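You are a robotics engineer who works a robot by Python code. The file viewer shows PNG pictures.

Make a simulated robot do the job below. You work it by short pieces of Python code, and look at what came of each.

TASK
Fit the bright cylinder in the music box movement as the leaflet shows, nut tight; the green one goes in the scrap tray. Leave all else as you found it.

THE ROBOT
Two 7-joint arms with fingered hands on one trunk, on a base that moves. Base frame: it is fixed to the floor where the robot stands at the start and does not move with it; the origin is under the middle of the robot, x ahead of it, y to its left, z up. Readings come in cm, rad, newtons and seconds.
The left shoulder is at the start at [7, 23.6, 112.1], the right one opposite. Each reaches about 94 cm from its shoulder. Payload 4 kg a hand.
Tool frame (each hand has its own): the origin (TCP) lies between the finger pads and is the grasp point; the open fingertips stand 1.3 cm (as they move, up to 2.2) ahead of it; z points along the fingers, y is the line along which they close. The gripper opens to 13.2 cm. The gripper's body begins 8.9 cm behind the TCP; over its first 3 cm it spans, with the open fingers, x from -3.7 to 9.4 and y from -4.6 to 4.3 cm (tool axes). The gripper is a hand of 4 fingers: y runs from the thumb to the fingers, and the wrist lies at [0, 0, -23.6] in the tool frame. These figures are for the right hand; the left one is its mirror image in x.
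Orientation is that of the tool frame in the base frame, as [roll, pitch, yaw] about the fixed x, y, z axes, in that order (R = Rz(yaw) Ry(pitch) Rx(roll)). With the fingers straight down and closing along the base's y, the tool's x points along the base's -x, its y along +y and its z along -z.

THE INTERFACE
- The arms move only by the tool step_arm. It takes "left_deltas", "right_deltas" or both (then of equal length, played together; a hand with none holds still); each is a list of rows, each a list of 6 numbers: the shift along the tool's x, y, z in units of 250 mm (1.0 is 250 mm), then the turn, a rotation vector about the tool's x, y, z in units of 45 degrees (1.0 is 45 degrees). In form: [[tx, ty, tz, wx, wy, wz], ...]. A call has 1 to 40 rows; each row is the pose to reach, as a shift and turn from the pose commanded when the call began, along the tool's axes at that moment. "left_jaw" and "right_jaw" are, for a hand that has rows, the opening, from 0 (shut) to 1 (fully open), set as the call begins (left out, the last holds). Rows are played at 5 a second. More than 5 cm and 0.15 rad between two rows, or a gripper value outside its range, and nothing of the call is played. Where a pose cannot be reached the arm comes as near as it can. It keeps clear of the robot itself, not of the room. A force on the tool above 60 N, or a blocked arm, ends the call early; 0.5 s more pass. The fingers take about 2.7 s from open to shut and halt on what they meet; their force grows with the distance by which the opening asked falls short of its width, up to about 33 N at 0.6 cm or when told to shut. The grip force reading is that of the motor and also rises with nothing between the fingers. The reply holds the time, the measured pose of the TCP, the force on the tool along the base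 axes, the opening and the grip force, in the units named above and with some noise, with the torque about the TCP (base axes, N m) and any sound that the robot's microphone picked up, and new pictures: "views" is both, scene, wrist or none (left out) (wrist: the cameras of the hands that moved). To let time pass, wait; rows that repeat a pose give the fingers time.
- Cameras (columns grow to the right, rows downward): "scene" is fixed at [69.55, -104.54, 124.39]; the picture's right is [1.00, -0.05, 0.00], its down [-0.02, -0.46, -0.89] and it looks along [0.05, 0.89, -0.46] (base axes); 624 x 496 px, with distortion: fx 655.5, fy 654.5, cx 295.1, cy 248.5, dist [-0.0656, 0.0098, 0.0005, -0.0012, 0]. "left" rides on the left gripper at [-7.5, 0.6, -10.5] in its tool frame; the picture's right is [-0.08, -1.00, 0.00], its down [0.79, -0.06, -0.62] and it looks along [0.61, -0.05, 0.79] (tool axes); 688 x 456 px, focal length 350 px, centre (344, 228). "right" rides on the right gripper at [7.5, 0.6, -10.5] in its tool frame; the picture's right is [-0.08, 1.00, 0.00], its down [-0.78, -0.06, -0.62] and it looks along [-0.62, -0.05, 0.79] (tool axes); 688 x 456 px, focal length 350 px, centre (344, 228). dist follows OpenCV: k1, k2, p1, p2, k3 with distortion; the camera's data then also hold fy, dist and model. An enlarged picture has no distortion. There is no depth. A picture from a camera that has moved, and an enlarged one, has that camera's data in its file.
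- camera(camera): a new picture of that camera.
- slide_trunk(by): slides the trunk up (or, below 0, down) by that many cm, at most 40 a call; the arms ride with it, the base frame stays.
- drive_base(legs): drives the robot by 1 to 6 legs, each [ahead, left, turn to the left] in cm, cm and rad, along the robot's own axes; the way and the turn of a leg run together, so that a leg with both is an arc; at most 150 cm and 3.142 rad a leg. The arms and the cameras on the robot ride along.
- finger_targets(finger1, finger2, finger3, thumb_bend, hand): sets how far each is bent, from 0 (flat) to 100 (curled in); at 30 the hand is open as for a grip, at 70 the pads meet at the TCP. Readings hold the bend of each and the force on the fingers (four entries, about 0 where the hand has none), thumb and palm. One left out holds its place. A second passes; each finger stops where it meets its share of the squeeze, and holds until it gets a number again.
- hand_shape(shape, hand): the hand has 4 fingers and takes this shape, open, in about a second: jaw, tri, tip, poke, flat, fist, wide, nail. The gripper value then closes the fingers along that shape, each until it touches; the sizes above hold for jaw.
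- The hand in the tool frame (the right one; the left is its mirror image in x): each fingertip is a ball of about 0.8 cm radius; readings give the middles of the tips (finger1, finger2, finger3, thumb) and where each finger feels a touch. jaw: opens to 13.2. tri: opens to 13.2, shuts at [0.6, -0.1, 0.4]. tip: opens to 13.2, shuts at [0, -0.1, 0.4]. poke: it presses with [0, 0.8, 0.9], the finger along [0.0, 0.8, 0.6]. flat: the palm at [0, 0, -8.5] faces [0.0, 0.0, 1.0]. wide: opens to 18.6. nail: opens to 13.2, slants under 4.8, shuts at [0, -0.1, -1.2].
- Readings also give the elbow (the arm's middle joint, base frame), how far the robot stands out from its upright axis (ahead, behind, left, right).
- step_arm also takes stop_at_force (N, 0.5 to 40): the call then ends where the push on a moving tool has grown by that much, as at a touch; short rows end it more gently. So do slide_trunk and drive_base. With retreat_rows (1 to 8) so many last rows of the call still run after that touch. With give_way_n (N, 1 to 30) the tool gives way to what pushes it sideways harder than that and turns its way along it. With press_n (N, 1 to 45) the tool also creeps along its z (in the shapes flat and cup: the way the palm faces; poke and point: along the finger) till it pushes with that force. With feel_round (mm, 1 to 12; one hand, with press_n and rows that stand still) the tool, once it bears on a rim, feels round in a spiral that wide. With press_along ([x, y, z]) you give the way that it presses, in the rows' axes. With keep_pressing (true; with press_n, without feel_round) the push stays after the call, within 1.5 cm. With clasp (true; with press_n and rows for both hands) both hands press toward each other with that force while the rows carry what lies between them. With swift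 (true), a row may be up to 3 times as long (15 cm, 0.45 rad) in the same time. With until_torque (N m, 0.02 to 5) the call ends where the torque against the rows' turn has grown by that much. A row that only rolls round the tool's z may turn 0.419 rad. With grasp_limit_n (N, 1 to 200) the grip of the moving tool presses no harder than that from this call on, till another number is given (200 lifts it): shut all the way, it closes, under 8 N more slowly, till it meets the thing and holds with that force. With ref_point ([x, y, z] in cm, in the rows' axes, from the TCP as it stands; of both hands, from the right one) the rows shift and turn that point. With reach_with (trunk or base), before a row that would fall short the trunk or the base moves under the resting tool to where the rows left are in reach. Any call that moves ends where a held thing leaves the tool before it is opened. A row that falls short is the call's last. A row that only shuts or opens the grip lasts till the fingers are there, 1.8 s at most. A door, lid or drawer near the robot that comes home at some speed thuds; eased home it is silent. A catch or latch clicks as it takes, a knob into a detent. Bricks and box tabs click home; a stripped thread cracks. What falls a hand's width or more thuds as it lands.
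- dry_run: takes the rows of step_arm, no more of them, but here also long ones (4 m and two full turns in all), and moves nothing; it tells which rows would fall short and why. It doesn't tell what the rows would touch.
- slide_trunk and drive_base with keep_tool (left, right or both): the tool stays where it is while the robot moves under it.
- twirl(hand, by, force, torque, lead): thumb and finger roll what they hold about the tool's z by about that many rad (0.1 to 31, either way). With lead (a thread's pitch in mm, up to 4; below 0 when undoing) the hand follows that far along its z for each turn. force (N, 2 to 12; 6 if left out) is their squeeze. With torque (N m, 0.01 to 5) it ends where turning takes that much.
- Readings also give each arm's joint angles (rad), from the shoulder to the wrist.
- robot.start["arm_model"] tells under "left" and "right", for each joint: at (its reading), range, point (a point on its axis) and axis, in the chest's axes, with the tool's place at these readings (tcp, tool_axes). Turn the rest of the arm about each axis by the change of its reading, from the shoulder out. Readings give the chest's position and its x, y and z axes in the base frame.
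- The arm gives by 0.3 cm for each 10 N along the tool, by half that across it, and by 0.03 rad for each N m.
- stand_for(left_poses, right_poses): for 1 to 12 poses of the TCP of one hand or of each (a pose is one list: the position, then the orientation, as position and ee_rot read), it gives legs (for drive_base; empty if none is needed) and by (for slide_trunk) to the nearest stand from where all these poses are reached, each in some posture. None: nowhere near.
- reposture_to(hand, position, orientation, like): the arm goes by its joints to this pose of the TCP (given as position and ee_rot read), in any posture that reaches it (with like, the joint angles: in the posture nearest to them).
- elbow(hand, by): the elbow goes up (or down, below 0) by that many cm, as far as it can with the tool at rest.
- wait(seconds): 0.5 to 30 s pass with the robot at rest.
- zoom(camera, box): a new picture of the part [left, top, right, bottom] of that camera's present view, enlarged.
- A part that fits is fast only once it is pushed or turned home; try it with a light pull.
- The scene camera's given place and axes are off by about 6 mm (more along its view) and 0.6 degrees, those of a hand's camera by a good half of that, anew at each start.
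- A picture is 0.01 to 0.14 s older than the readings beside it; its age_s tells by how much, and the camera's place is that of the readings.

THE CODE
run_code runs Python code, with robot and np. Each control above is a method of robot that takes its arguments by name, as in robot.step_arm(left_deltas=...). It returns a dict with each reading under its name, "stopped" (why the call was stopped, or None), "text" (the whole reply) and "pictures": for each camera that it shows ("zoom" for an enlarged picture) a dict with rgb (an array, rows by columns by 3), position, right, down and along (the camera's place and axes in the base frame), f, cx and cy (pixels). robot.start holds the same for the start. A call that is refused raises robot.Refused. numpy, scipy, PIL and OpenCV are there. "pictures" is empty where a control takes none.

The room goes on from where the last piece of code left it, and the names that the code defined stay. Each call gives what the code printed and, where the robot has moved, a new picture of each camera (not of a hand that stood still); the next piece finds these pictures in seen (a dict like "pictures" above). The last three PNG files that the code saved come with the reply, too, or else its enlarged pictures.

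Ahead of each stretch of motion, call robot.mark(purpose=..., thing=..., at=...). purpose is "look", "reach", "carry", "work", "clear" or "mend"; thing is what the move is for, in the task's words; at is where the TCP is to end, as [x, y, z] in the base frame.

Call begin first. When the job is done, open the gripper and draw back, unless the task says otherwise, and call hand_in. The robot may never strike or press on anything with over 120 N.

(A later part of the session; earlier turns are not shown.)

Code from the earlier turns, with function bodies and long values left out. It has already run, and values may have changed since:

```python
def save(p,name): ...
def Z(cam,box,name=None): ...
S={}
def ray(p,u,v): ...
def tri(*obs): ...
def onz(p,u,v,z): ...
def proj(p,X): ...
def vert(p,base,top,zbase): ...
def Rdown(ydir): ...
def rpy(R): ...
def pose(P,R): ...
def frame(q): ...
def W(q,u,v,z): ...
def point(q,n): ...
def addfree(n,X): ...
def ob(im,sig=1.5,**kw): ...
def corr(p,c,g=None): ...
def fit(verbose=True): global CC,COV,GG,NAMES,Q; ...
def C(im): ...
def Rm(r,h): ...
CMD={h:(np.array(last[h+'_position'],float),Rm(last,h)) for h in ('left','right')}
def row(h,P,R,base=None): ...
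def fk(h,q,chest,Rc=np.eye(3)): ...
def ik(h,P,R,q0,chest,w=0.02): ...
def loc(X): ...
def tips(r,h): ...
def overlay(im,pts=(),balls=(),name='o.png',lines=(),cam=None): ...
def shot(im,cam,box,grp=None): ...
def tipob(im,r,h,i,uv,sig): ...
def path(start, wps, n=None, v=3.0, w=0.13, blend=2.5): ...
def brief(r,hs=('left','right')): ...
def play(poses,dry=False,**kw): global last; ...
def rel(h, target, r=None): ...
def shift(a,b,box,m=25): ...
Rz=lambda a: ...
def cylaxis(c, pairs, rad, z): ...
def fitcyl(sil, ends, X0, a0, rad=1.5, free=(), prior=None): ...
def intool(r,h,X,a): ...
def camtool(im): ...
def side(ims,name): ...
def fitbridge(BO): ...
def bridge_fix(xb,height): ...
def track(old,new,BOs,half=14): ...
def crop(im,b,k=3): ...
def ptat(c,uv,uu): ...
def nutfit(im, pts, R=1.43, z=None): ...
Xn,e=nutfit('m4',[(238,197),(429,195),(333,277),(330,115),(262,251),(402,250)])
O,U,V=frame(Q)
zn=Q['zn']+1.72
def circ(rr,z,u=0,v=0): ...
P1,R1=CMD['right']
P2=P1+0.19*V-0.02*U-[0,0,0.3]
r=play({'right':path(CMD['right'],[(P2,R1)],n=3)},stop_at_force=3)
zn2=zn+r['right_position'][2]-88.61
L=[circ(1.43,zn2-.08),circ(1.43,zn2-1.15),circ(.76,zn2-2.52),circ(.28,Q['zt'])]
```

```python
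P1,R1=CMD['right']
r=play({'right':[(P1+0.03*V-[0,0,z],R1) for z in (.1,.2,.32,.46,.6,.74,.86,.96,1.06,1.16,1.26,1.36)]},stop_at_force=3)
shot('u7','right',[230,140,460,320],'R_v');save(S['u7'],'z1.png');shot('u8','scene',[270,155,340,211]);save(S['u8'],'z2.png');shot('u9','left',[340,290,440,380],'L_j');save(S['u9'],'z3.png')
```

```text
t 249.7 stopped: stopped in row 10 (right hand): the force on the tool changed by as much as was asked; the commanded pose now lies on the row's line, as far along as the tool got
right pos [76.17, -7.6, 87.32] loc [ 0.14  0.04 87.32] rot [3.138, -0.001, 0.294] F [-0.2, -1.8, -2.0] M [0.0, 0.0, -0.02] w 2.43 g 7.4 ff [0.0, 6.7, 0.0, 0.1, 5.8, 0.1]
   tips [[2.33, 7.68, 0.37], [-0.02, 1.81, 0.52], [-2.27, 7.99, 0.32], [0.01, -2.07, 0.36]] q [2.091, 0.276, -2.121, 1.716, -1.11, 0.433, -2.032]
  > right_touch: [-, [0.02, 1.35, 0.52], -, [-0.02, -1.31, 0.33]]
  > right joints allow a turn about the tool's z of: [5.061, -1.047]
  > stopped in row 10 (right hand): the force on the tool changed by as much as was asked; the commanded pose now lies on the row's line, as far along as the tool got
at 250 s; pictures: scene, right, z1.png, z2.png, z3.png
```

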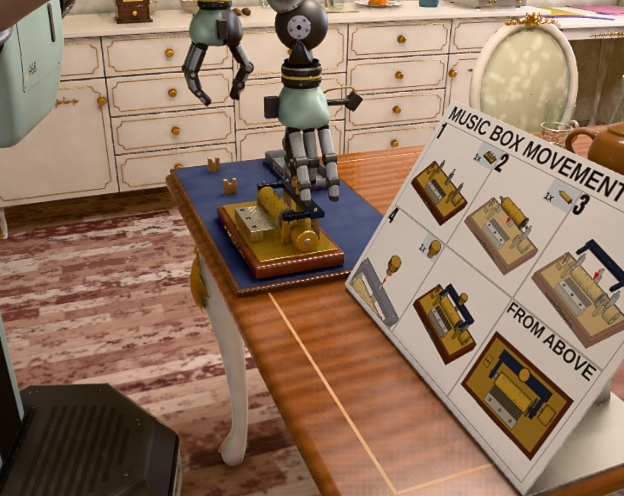

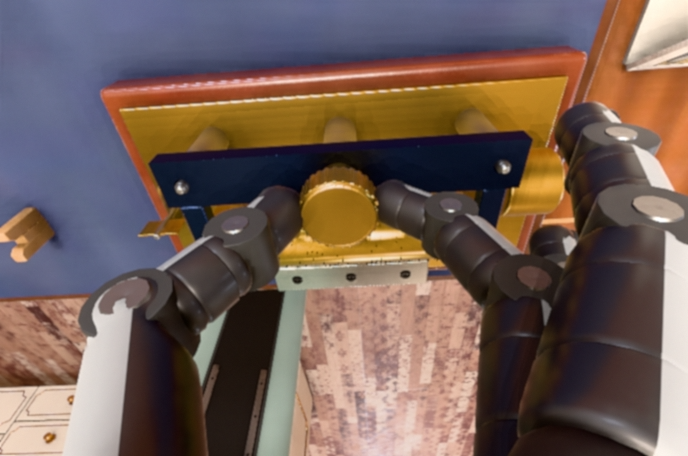

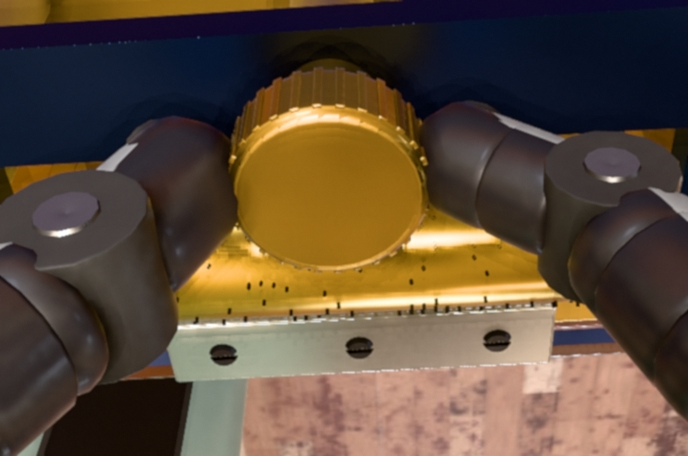

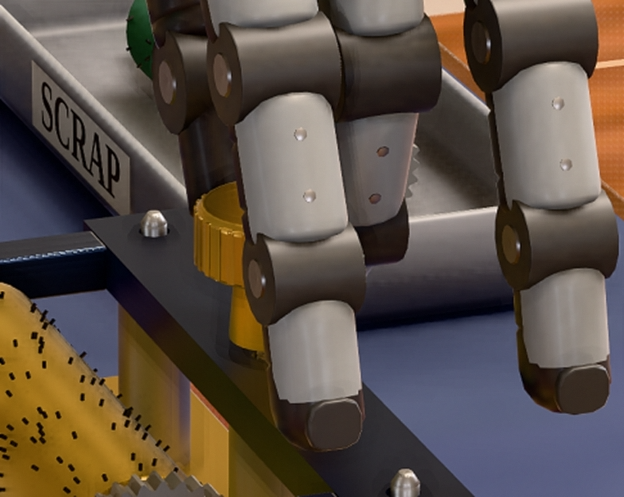

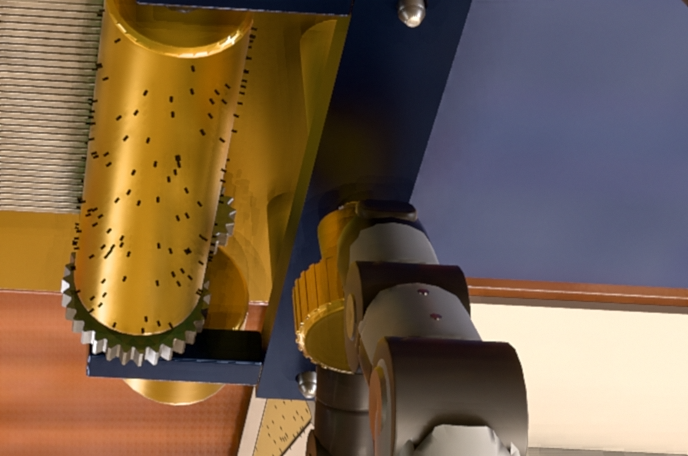

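```python
robot.mark(purpose='work',thing='nut',at=W(Q,0,0,86.9).tolist())
r=robot.twirl(hand='right',by=31,force=6,lead=1.0,torque=0.12);last=r;brief(r,['right'])
shot('t6','scene',[245,135,349,218]);side(['s2','t6'],'z1.png')
shot('t7','right',[230,140,460,320]);save(S['t7'],'z2.png')
print('nut',shift('s2','t6',(295,245,375,335),40),'dowel',shift('s2','t6',(395,420,470,470)))
```

```text
t 313.2 stopped: None
right pos [76.17, -7.64, 86.97] loc [ 0.13 -0.   86.97] rot [-3.14, 0.005, 1.847] F [0.5, 0.9, 0.0] M [-0.03, -0.03, 0.06] w 3.3 g 0.1 ff [0.0, 0.1, 0.0, 0.0, 0.0, 0.1]
   tips [[2.27, 9.79, -0.75], [0.05, 2.55, 0.49], [-2.33, 10.21, -1.15], [0.01, -2.55, 0.27]] q [1.834, 0.353, -1.759, 1.644, -1.461, 0.236, 2.576]
  > left_mean force: [0.06, -0.07, 0.01]
  > right_mean force: [-0.07, 0.01, 0.02]
  > fingers rolled: 20.42
  > strokes: 7
nut (1.57, 10.77, 0.59) dowel (0.6, -0.19, 0.96)
at 313 s; pictures: scene, right, z1.png, z2.png
```

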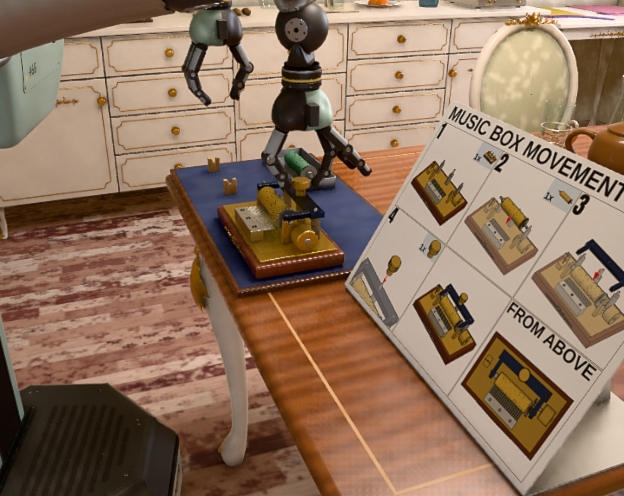

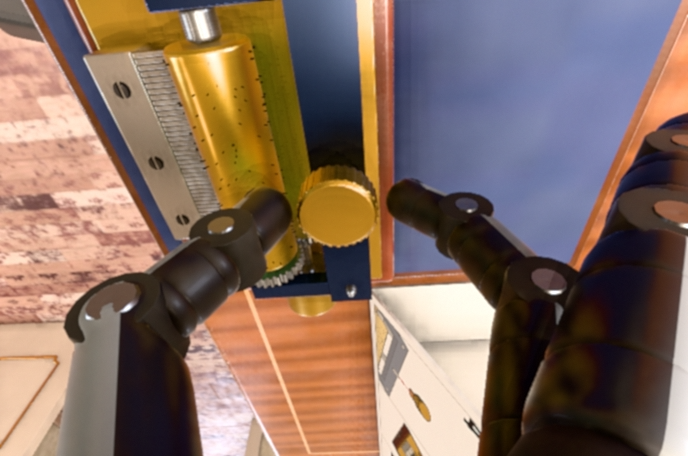

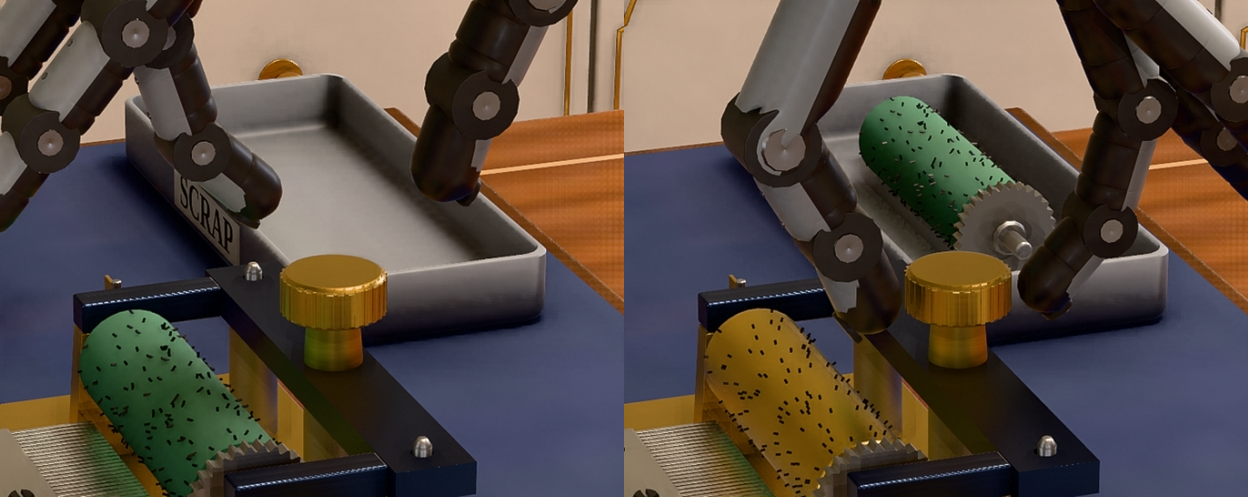

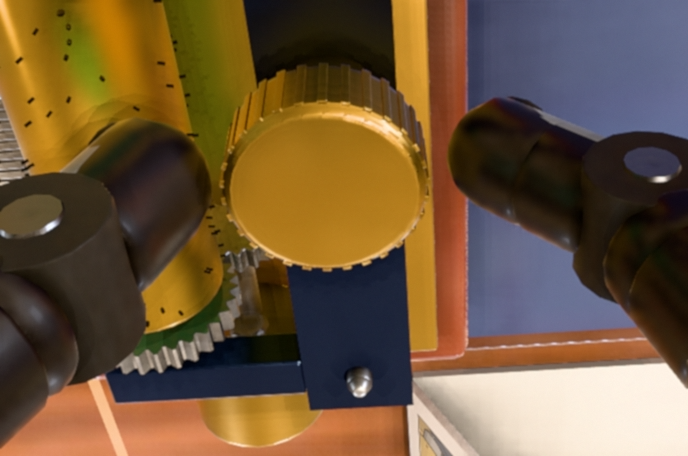

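```python
r=robot.twirl(hand='right',by=12,force=8,lead=1.0,torque=0.15);last=r;brief(r,['right'])
shot('t8','scene',[245,135,349,218]);side(['s2','t8'],'z1.png')
shot('t9','right',[230,140,460,320]);save(S['t9'],'z2.png')
print('nut',shift('s2','t8',(300,300,368,375),15),shift('t6','t8',(295,245,375,335),15),'dowel',shift('s2','t8',(395,420,470,470)))
```

```text
t 359.6 stopped: the twist at the wrist rose to the torque asked for
right pos [76.02, -7.47, 86.71] loc [ 0.03  0.2  86.71] rot [-3.141, -0.01, -1.095] F [-0.4, 0.2, 0.7] M [0.0, -0.01, 0.0] w 3.21 g 0.0 ff [0.0, 0.0, 0.0, 0.0, 0.0, 0.1]
   tips [[2.26, 10.29, -1.28], [0.03, 2.54, 0.55], [-2.28, 10.32, -1.23], [-0.03, -2.6, 0.42]] q [1.955, 0.323, -1.936, 1.682, -1.302, 0.326, -0.707]
  > left_mean force: [0.1, 0.09, 0.09]
  > right_mean force: [-0.04, -0.28, 0.08]
  > fingers rolled: 7.016
  > strokes: 5
  > stopped: the twist at the wrist rose to the torque asked for
nut (1.0, -0.03, 0.95) (0.23, 2.93, 0.9) dowel (0.62, -0.18, 0.95)
at 360 s; pictures: scene, right, z1.png, z2.png
```

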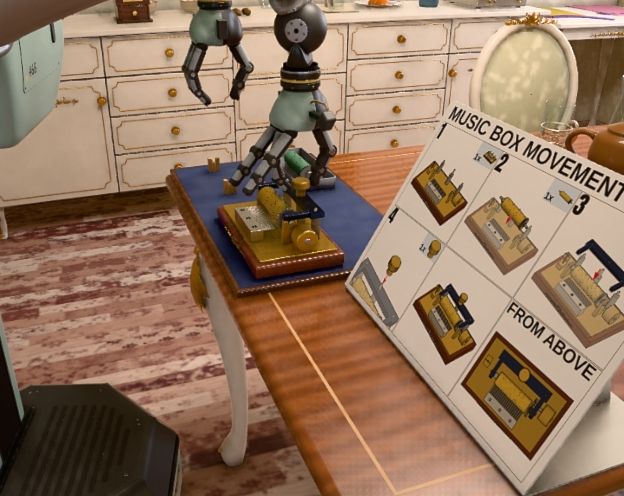

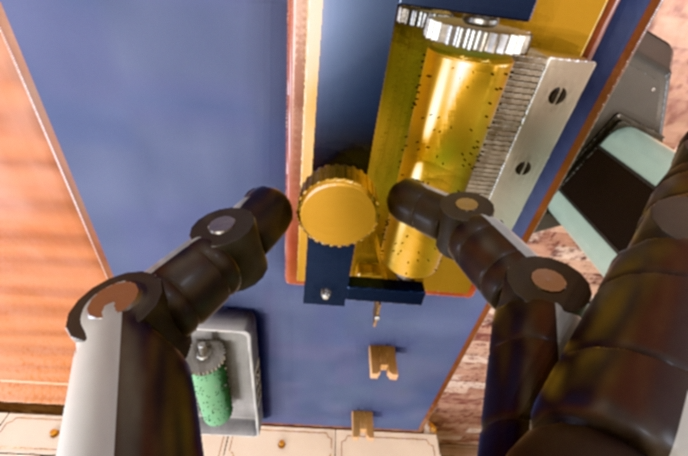

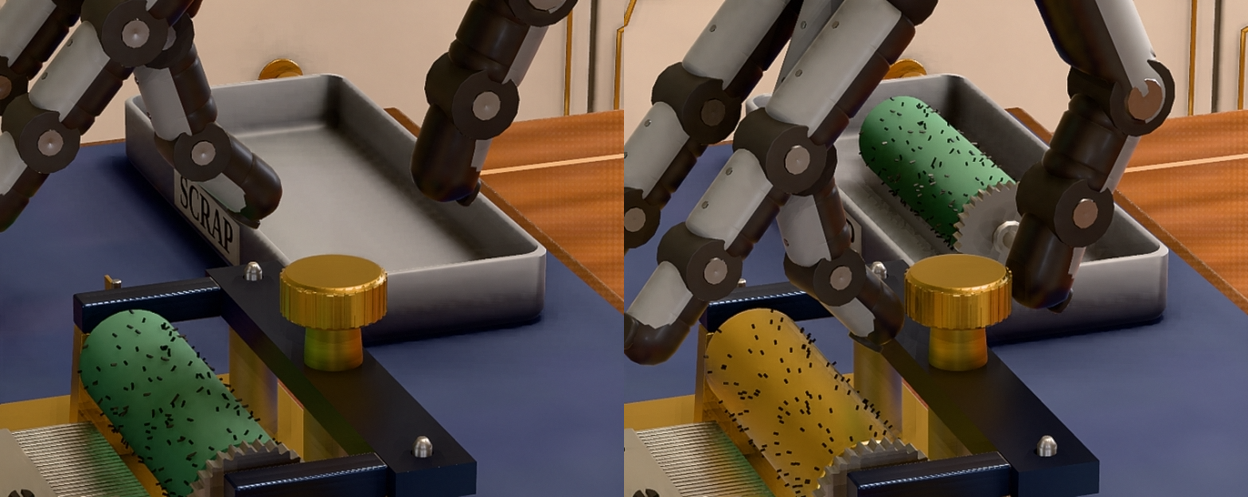

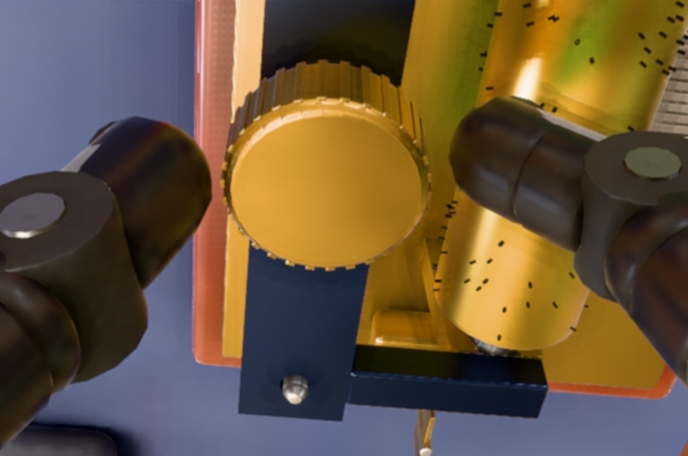

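```python
CMD['right']=(np.array(last['right_position'],float),Rm(last,'right'))
P1,R1=CMD['right']
r=play({'right':[(P1,R1)]},right_jaw=0,grasp_limit_n=25)
shot('v0','right',[230,140,460,320])
y0=r['right_ee_rot'][2]
r=play({'right':[(P1,R1@Rz(0.025*i)) for i in range(1,17)]},until_torque=0.24)
print('turned',y0-r['right_ee_rot'][2])
shot('v1','right',[230,140,460,320]);side(['v0','v1'],'z1.png')
shot('v2','scene',[245,135,349,218]);print('nut',shift('s2','v2',(300,300,368,375),15),'dowel',shift('s2','v2',(395,420,470,470)))
```

```text
t 360.9 stopped: None
right pos [75.97, -7.42, 86.8] loc [ 0.    0.27 86.8 ] rot [3.138, -0.008, -1.093] F [0.6, -0.1, -0.6] M [0.01, 0.08, 0.07] w 2.15 g 25.2 ff [0.0, 22.7, 0.0, 0.1, 22.8, 0.1]
   tips [[2.27, 9.49, -0.48], [0.04, 1.84, 0.46], [-2.3, 9.38, -0.33], [0.07, -1.95, 0.3]] q [1.955, 0.321, -1.936, 1.682, -1.3, 0.326, -0.709]
  > left_mean force: [0.09, 0.04, 0.16]
  > right_mean force: [0.09, -0.23, 0.02]
  > right_touch: [-, [0.0, 1.44, 0.5], -, [0.14, -1.4, 0.27]]
  > right joints allow a turn about the tool's z of: [3.665, -2.618]
t 366.3 stopped: stopped in row 15 (right hand): the torque grew by the amount asked; the commanded pose is now the measured one
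right pos [76.03, -7.18, 86.74] loc [ 0.13  0.48 86.74] rot [-3.14, -0.008, -1.422] F [-0.2, 1.8, -0.2] M [-0.01, 0.04, 0.25] w 2.14 g 24.9 ff [0.1, 20.9, 0.0, 0.0, 25.2, 0.1]
   tips [[2.31, 7.87, 0.36], [0.04, 1.84, 0.46], [-2.3, 7.78, 0.34], [0.07, -1.95, 0.3]] q [2.004, 0.3, -2.009, 1.693, -1.227, 0.365, -0.353]
  > right_touch: [-, [0.15, 1.27, 0.5], -, [0.14, -1.4, 0.26]]
  > right joints allow a turn about the tool's z of: [3.316, -2.793]
  > stopped in row 15 (right hand): the torque grew by the amount asked; the commanded pose is now the measured one
turned 0.32899999999999996
nut (0.66, 0.35, 0.95) dowel (0.5, -0.32, 0.95)
at 366 s; pictures: scene, right, z1.png
```

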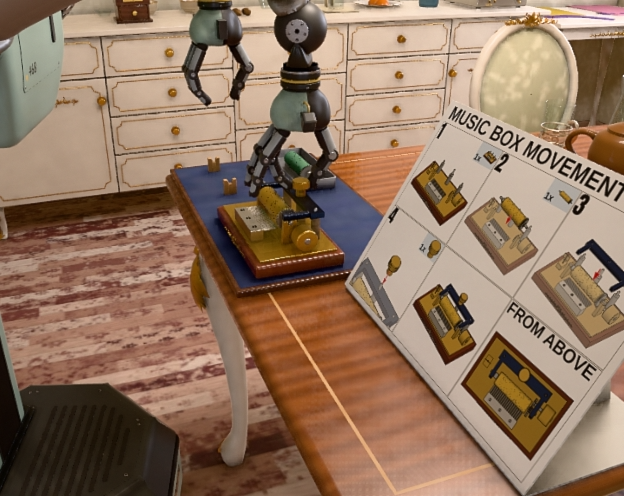

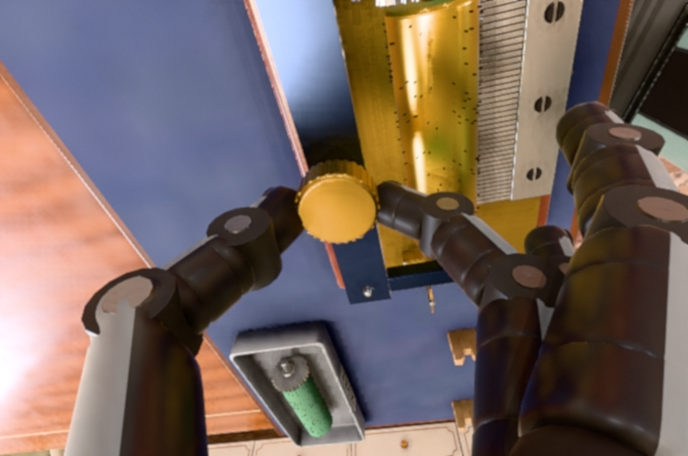

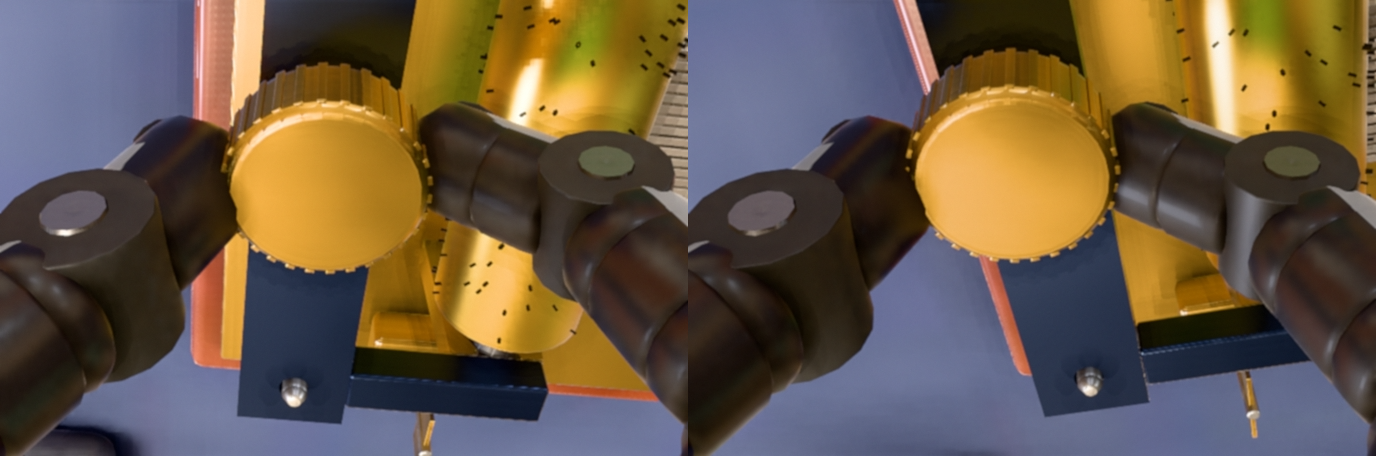

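```python
P1,R1=CMD['right']
PE=W(Q,-14,-16,100)
robot.mark(purpose='clear',thing='nut',at=PE.tolist())
r=play({'right':[(P1,R1)]*2+[(P1+[0,0,z],R1) for z in (.4,1.3,2.6)]},right_jaw=4.5/13.2)
ps=path(CMD['right'],[(P1+[0,0,9],R1),(PE,R1)],v=3.0,blend=4)
r=play({'right':ps,'left':[CMD['left']]*len(ps)},right_jaw=1.0,left_jaw=1.0)
shot('f0','scene',[240,168,344,251]);side(['a','f0'],'z1.png')
shot('f1','scene',[150,120,400,320]);side(['d','f1'],'z2.png')
shot('f2','left',[270,180,470,370]);save(S['f2'],'z3.png')
for nme,b in dict(nut=(325,100,400,178),bridge=(480,255,515,305),armR=(245,268,290,318),armL=(98,90,130,128),comb=(60,335,145,440)).items(): print(nme,shift('a','f0',b,m=12))
```

```text
t 368.8 stopped: None
right pos [76.1, -7.35, 89.35] loc [ 0.15  0.3  89.35] rot [-3.14, -0.008, -1.432] F [0.4, -0.3, 0.3] M [-0.01, 0.0, 0.02] w 4.56 g 0.1 ff [0.0, 0.0, 0.0, 0.0, 0.0, 0.1]
   tips [[2.27, 10.16, -1.14], [-0.04, 3.1, 0.52], [-2.21, 10.24, -1.18], [-0.01, -3.11, 0.27]] q [2.059, 0.298, -2.011, 1.695, -1.236, 0.419, -0.347]
  > right joints allow a turn about the tool's z of: [3.316, -2.967]
t 372.7 stopped: None
right pos [66.86, -27.13, 99.96] loc [-14.29 -16.08  99.96] rot [-3.14, -0.008, -1.432] F [-1.1, 0.5, 0.2] M [-0.03, -0.01, -0.01] w 13.14 g 0.1 ff [0.1, 0.0, 0.0, 0.1, 0.0, 0.1]
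   tips [[2.27, 10.16, -1.14], [-0.02, 7.37, 0.54], [-2.21, 10.24, -1.18], [-0.05, -7.63, 0.38]] q [2.56, 0.819, -2.229, 2.1, -1.377, 0.593, -0.592]
left pos [62.57, 13.57, 95.9] loc [-6.95 24.18 95.9 ] rot [3.137, -0.008, -1.287] F [-0.6, -0.8, 0.5] M [0.03, 0.0, 0.01] w 13.22 g 0.1 ff [0.0, 0.0, 0.1, 0.0, 0.0, 0.1]
   tips [[-2.28, 7.4, 0.61], [0.01, 7.41, 0.66], [2.36, 7.41, 0.47], [-0.07, -7.57, 0.43]] q [2.347, 0.599, -1.963, 2.255, -1.213, 0.531, 0.339]
  > left joints allow a turn about the tool's z of: [3.316, -2.618]
  > right joints allow a turn about the tool's z of: [3.491, -2.443]
nut (0.27, -0.09, 0.94)
bridge (-1.24, -0.77, 0.99)
armR (-1.16, -1.23, 0.9)
armL (0.92, -1.21, 0.96)
comb (0.56, -0.12, 0.96)
at 373 s; pictures: scene, right, left, z1.png, z2.png, z3.png
```

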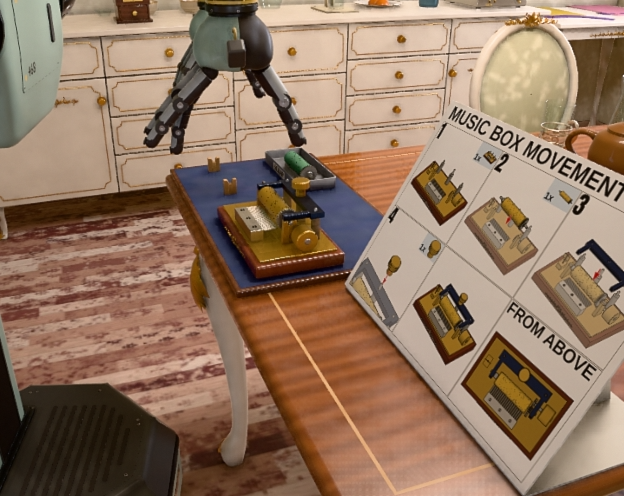

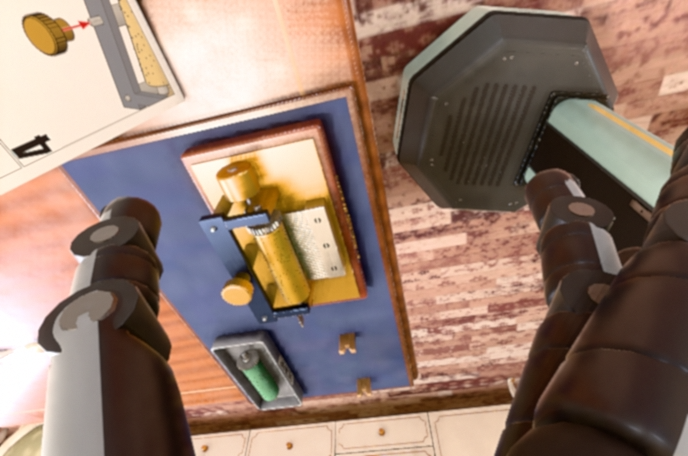

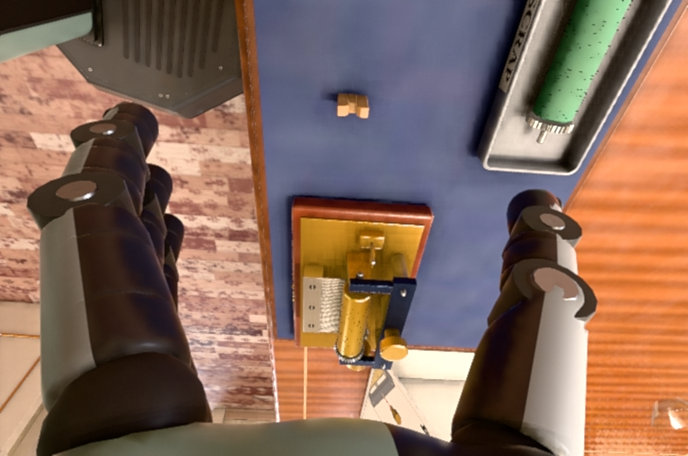

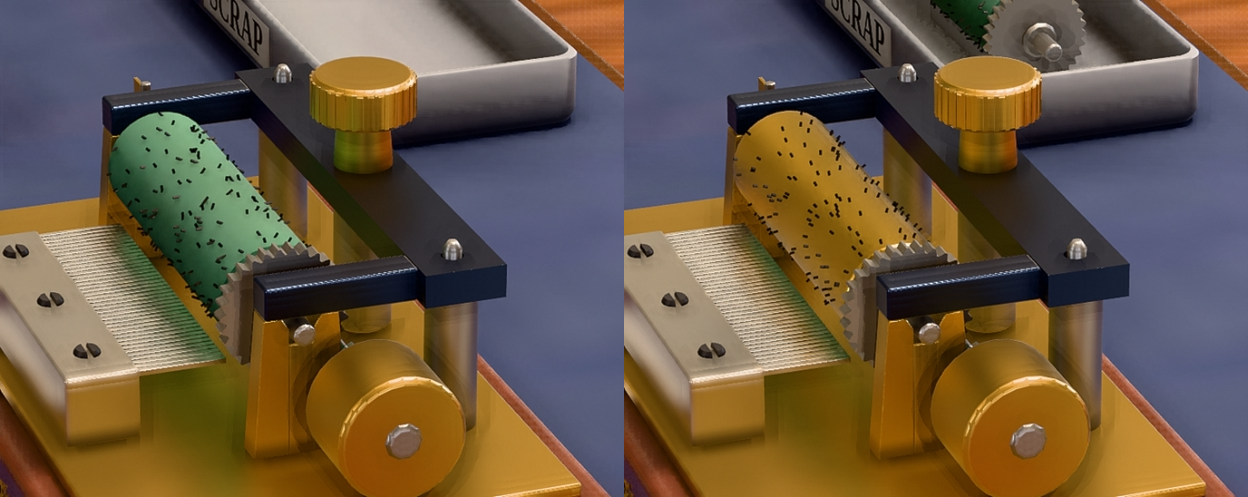

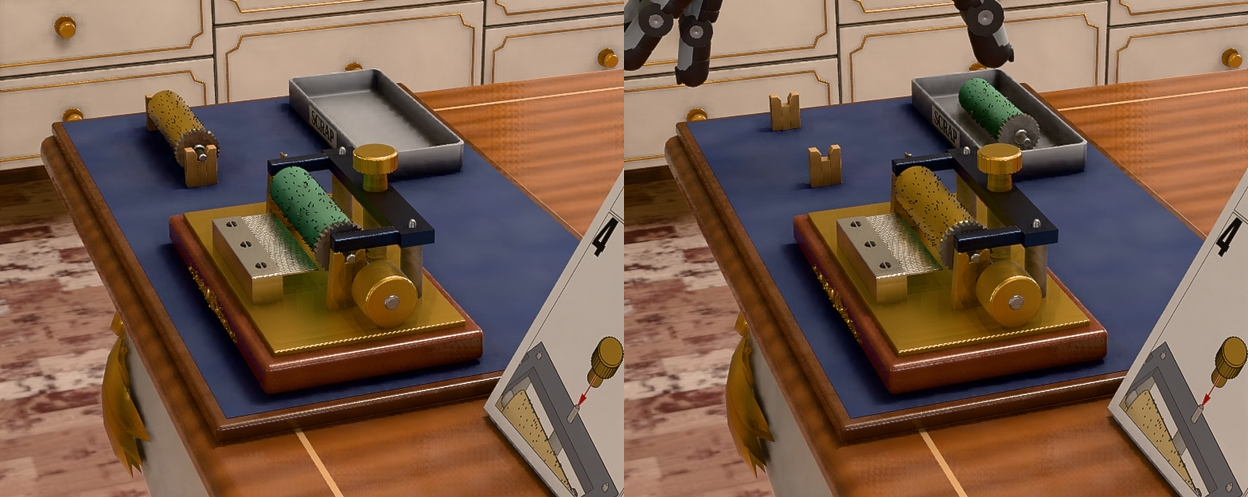

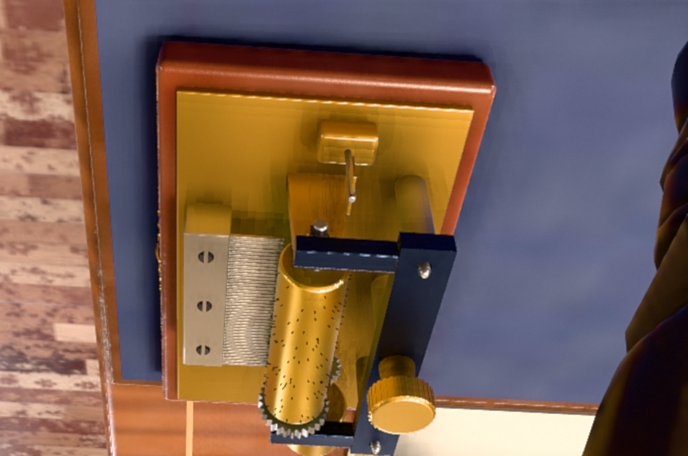

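Request:
hand_in()

```text
Handed in.
```

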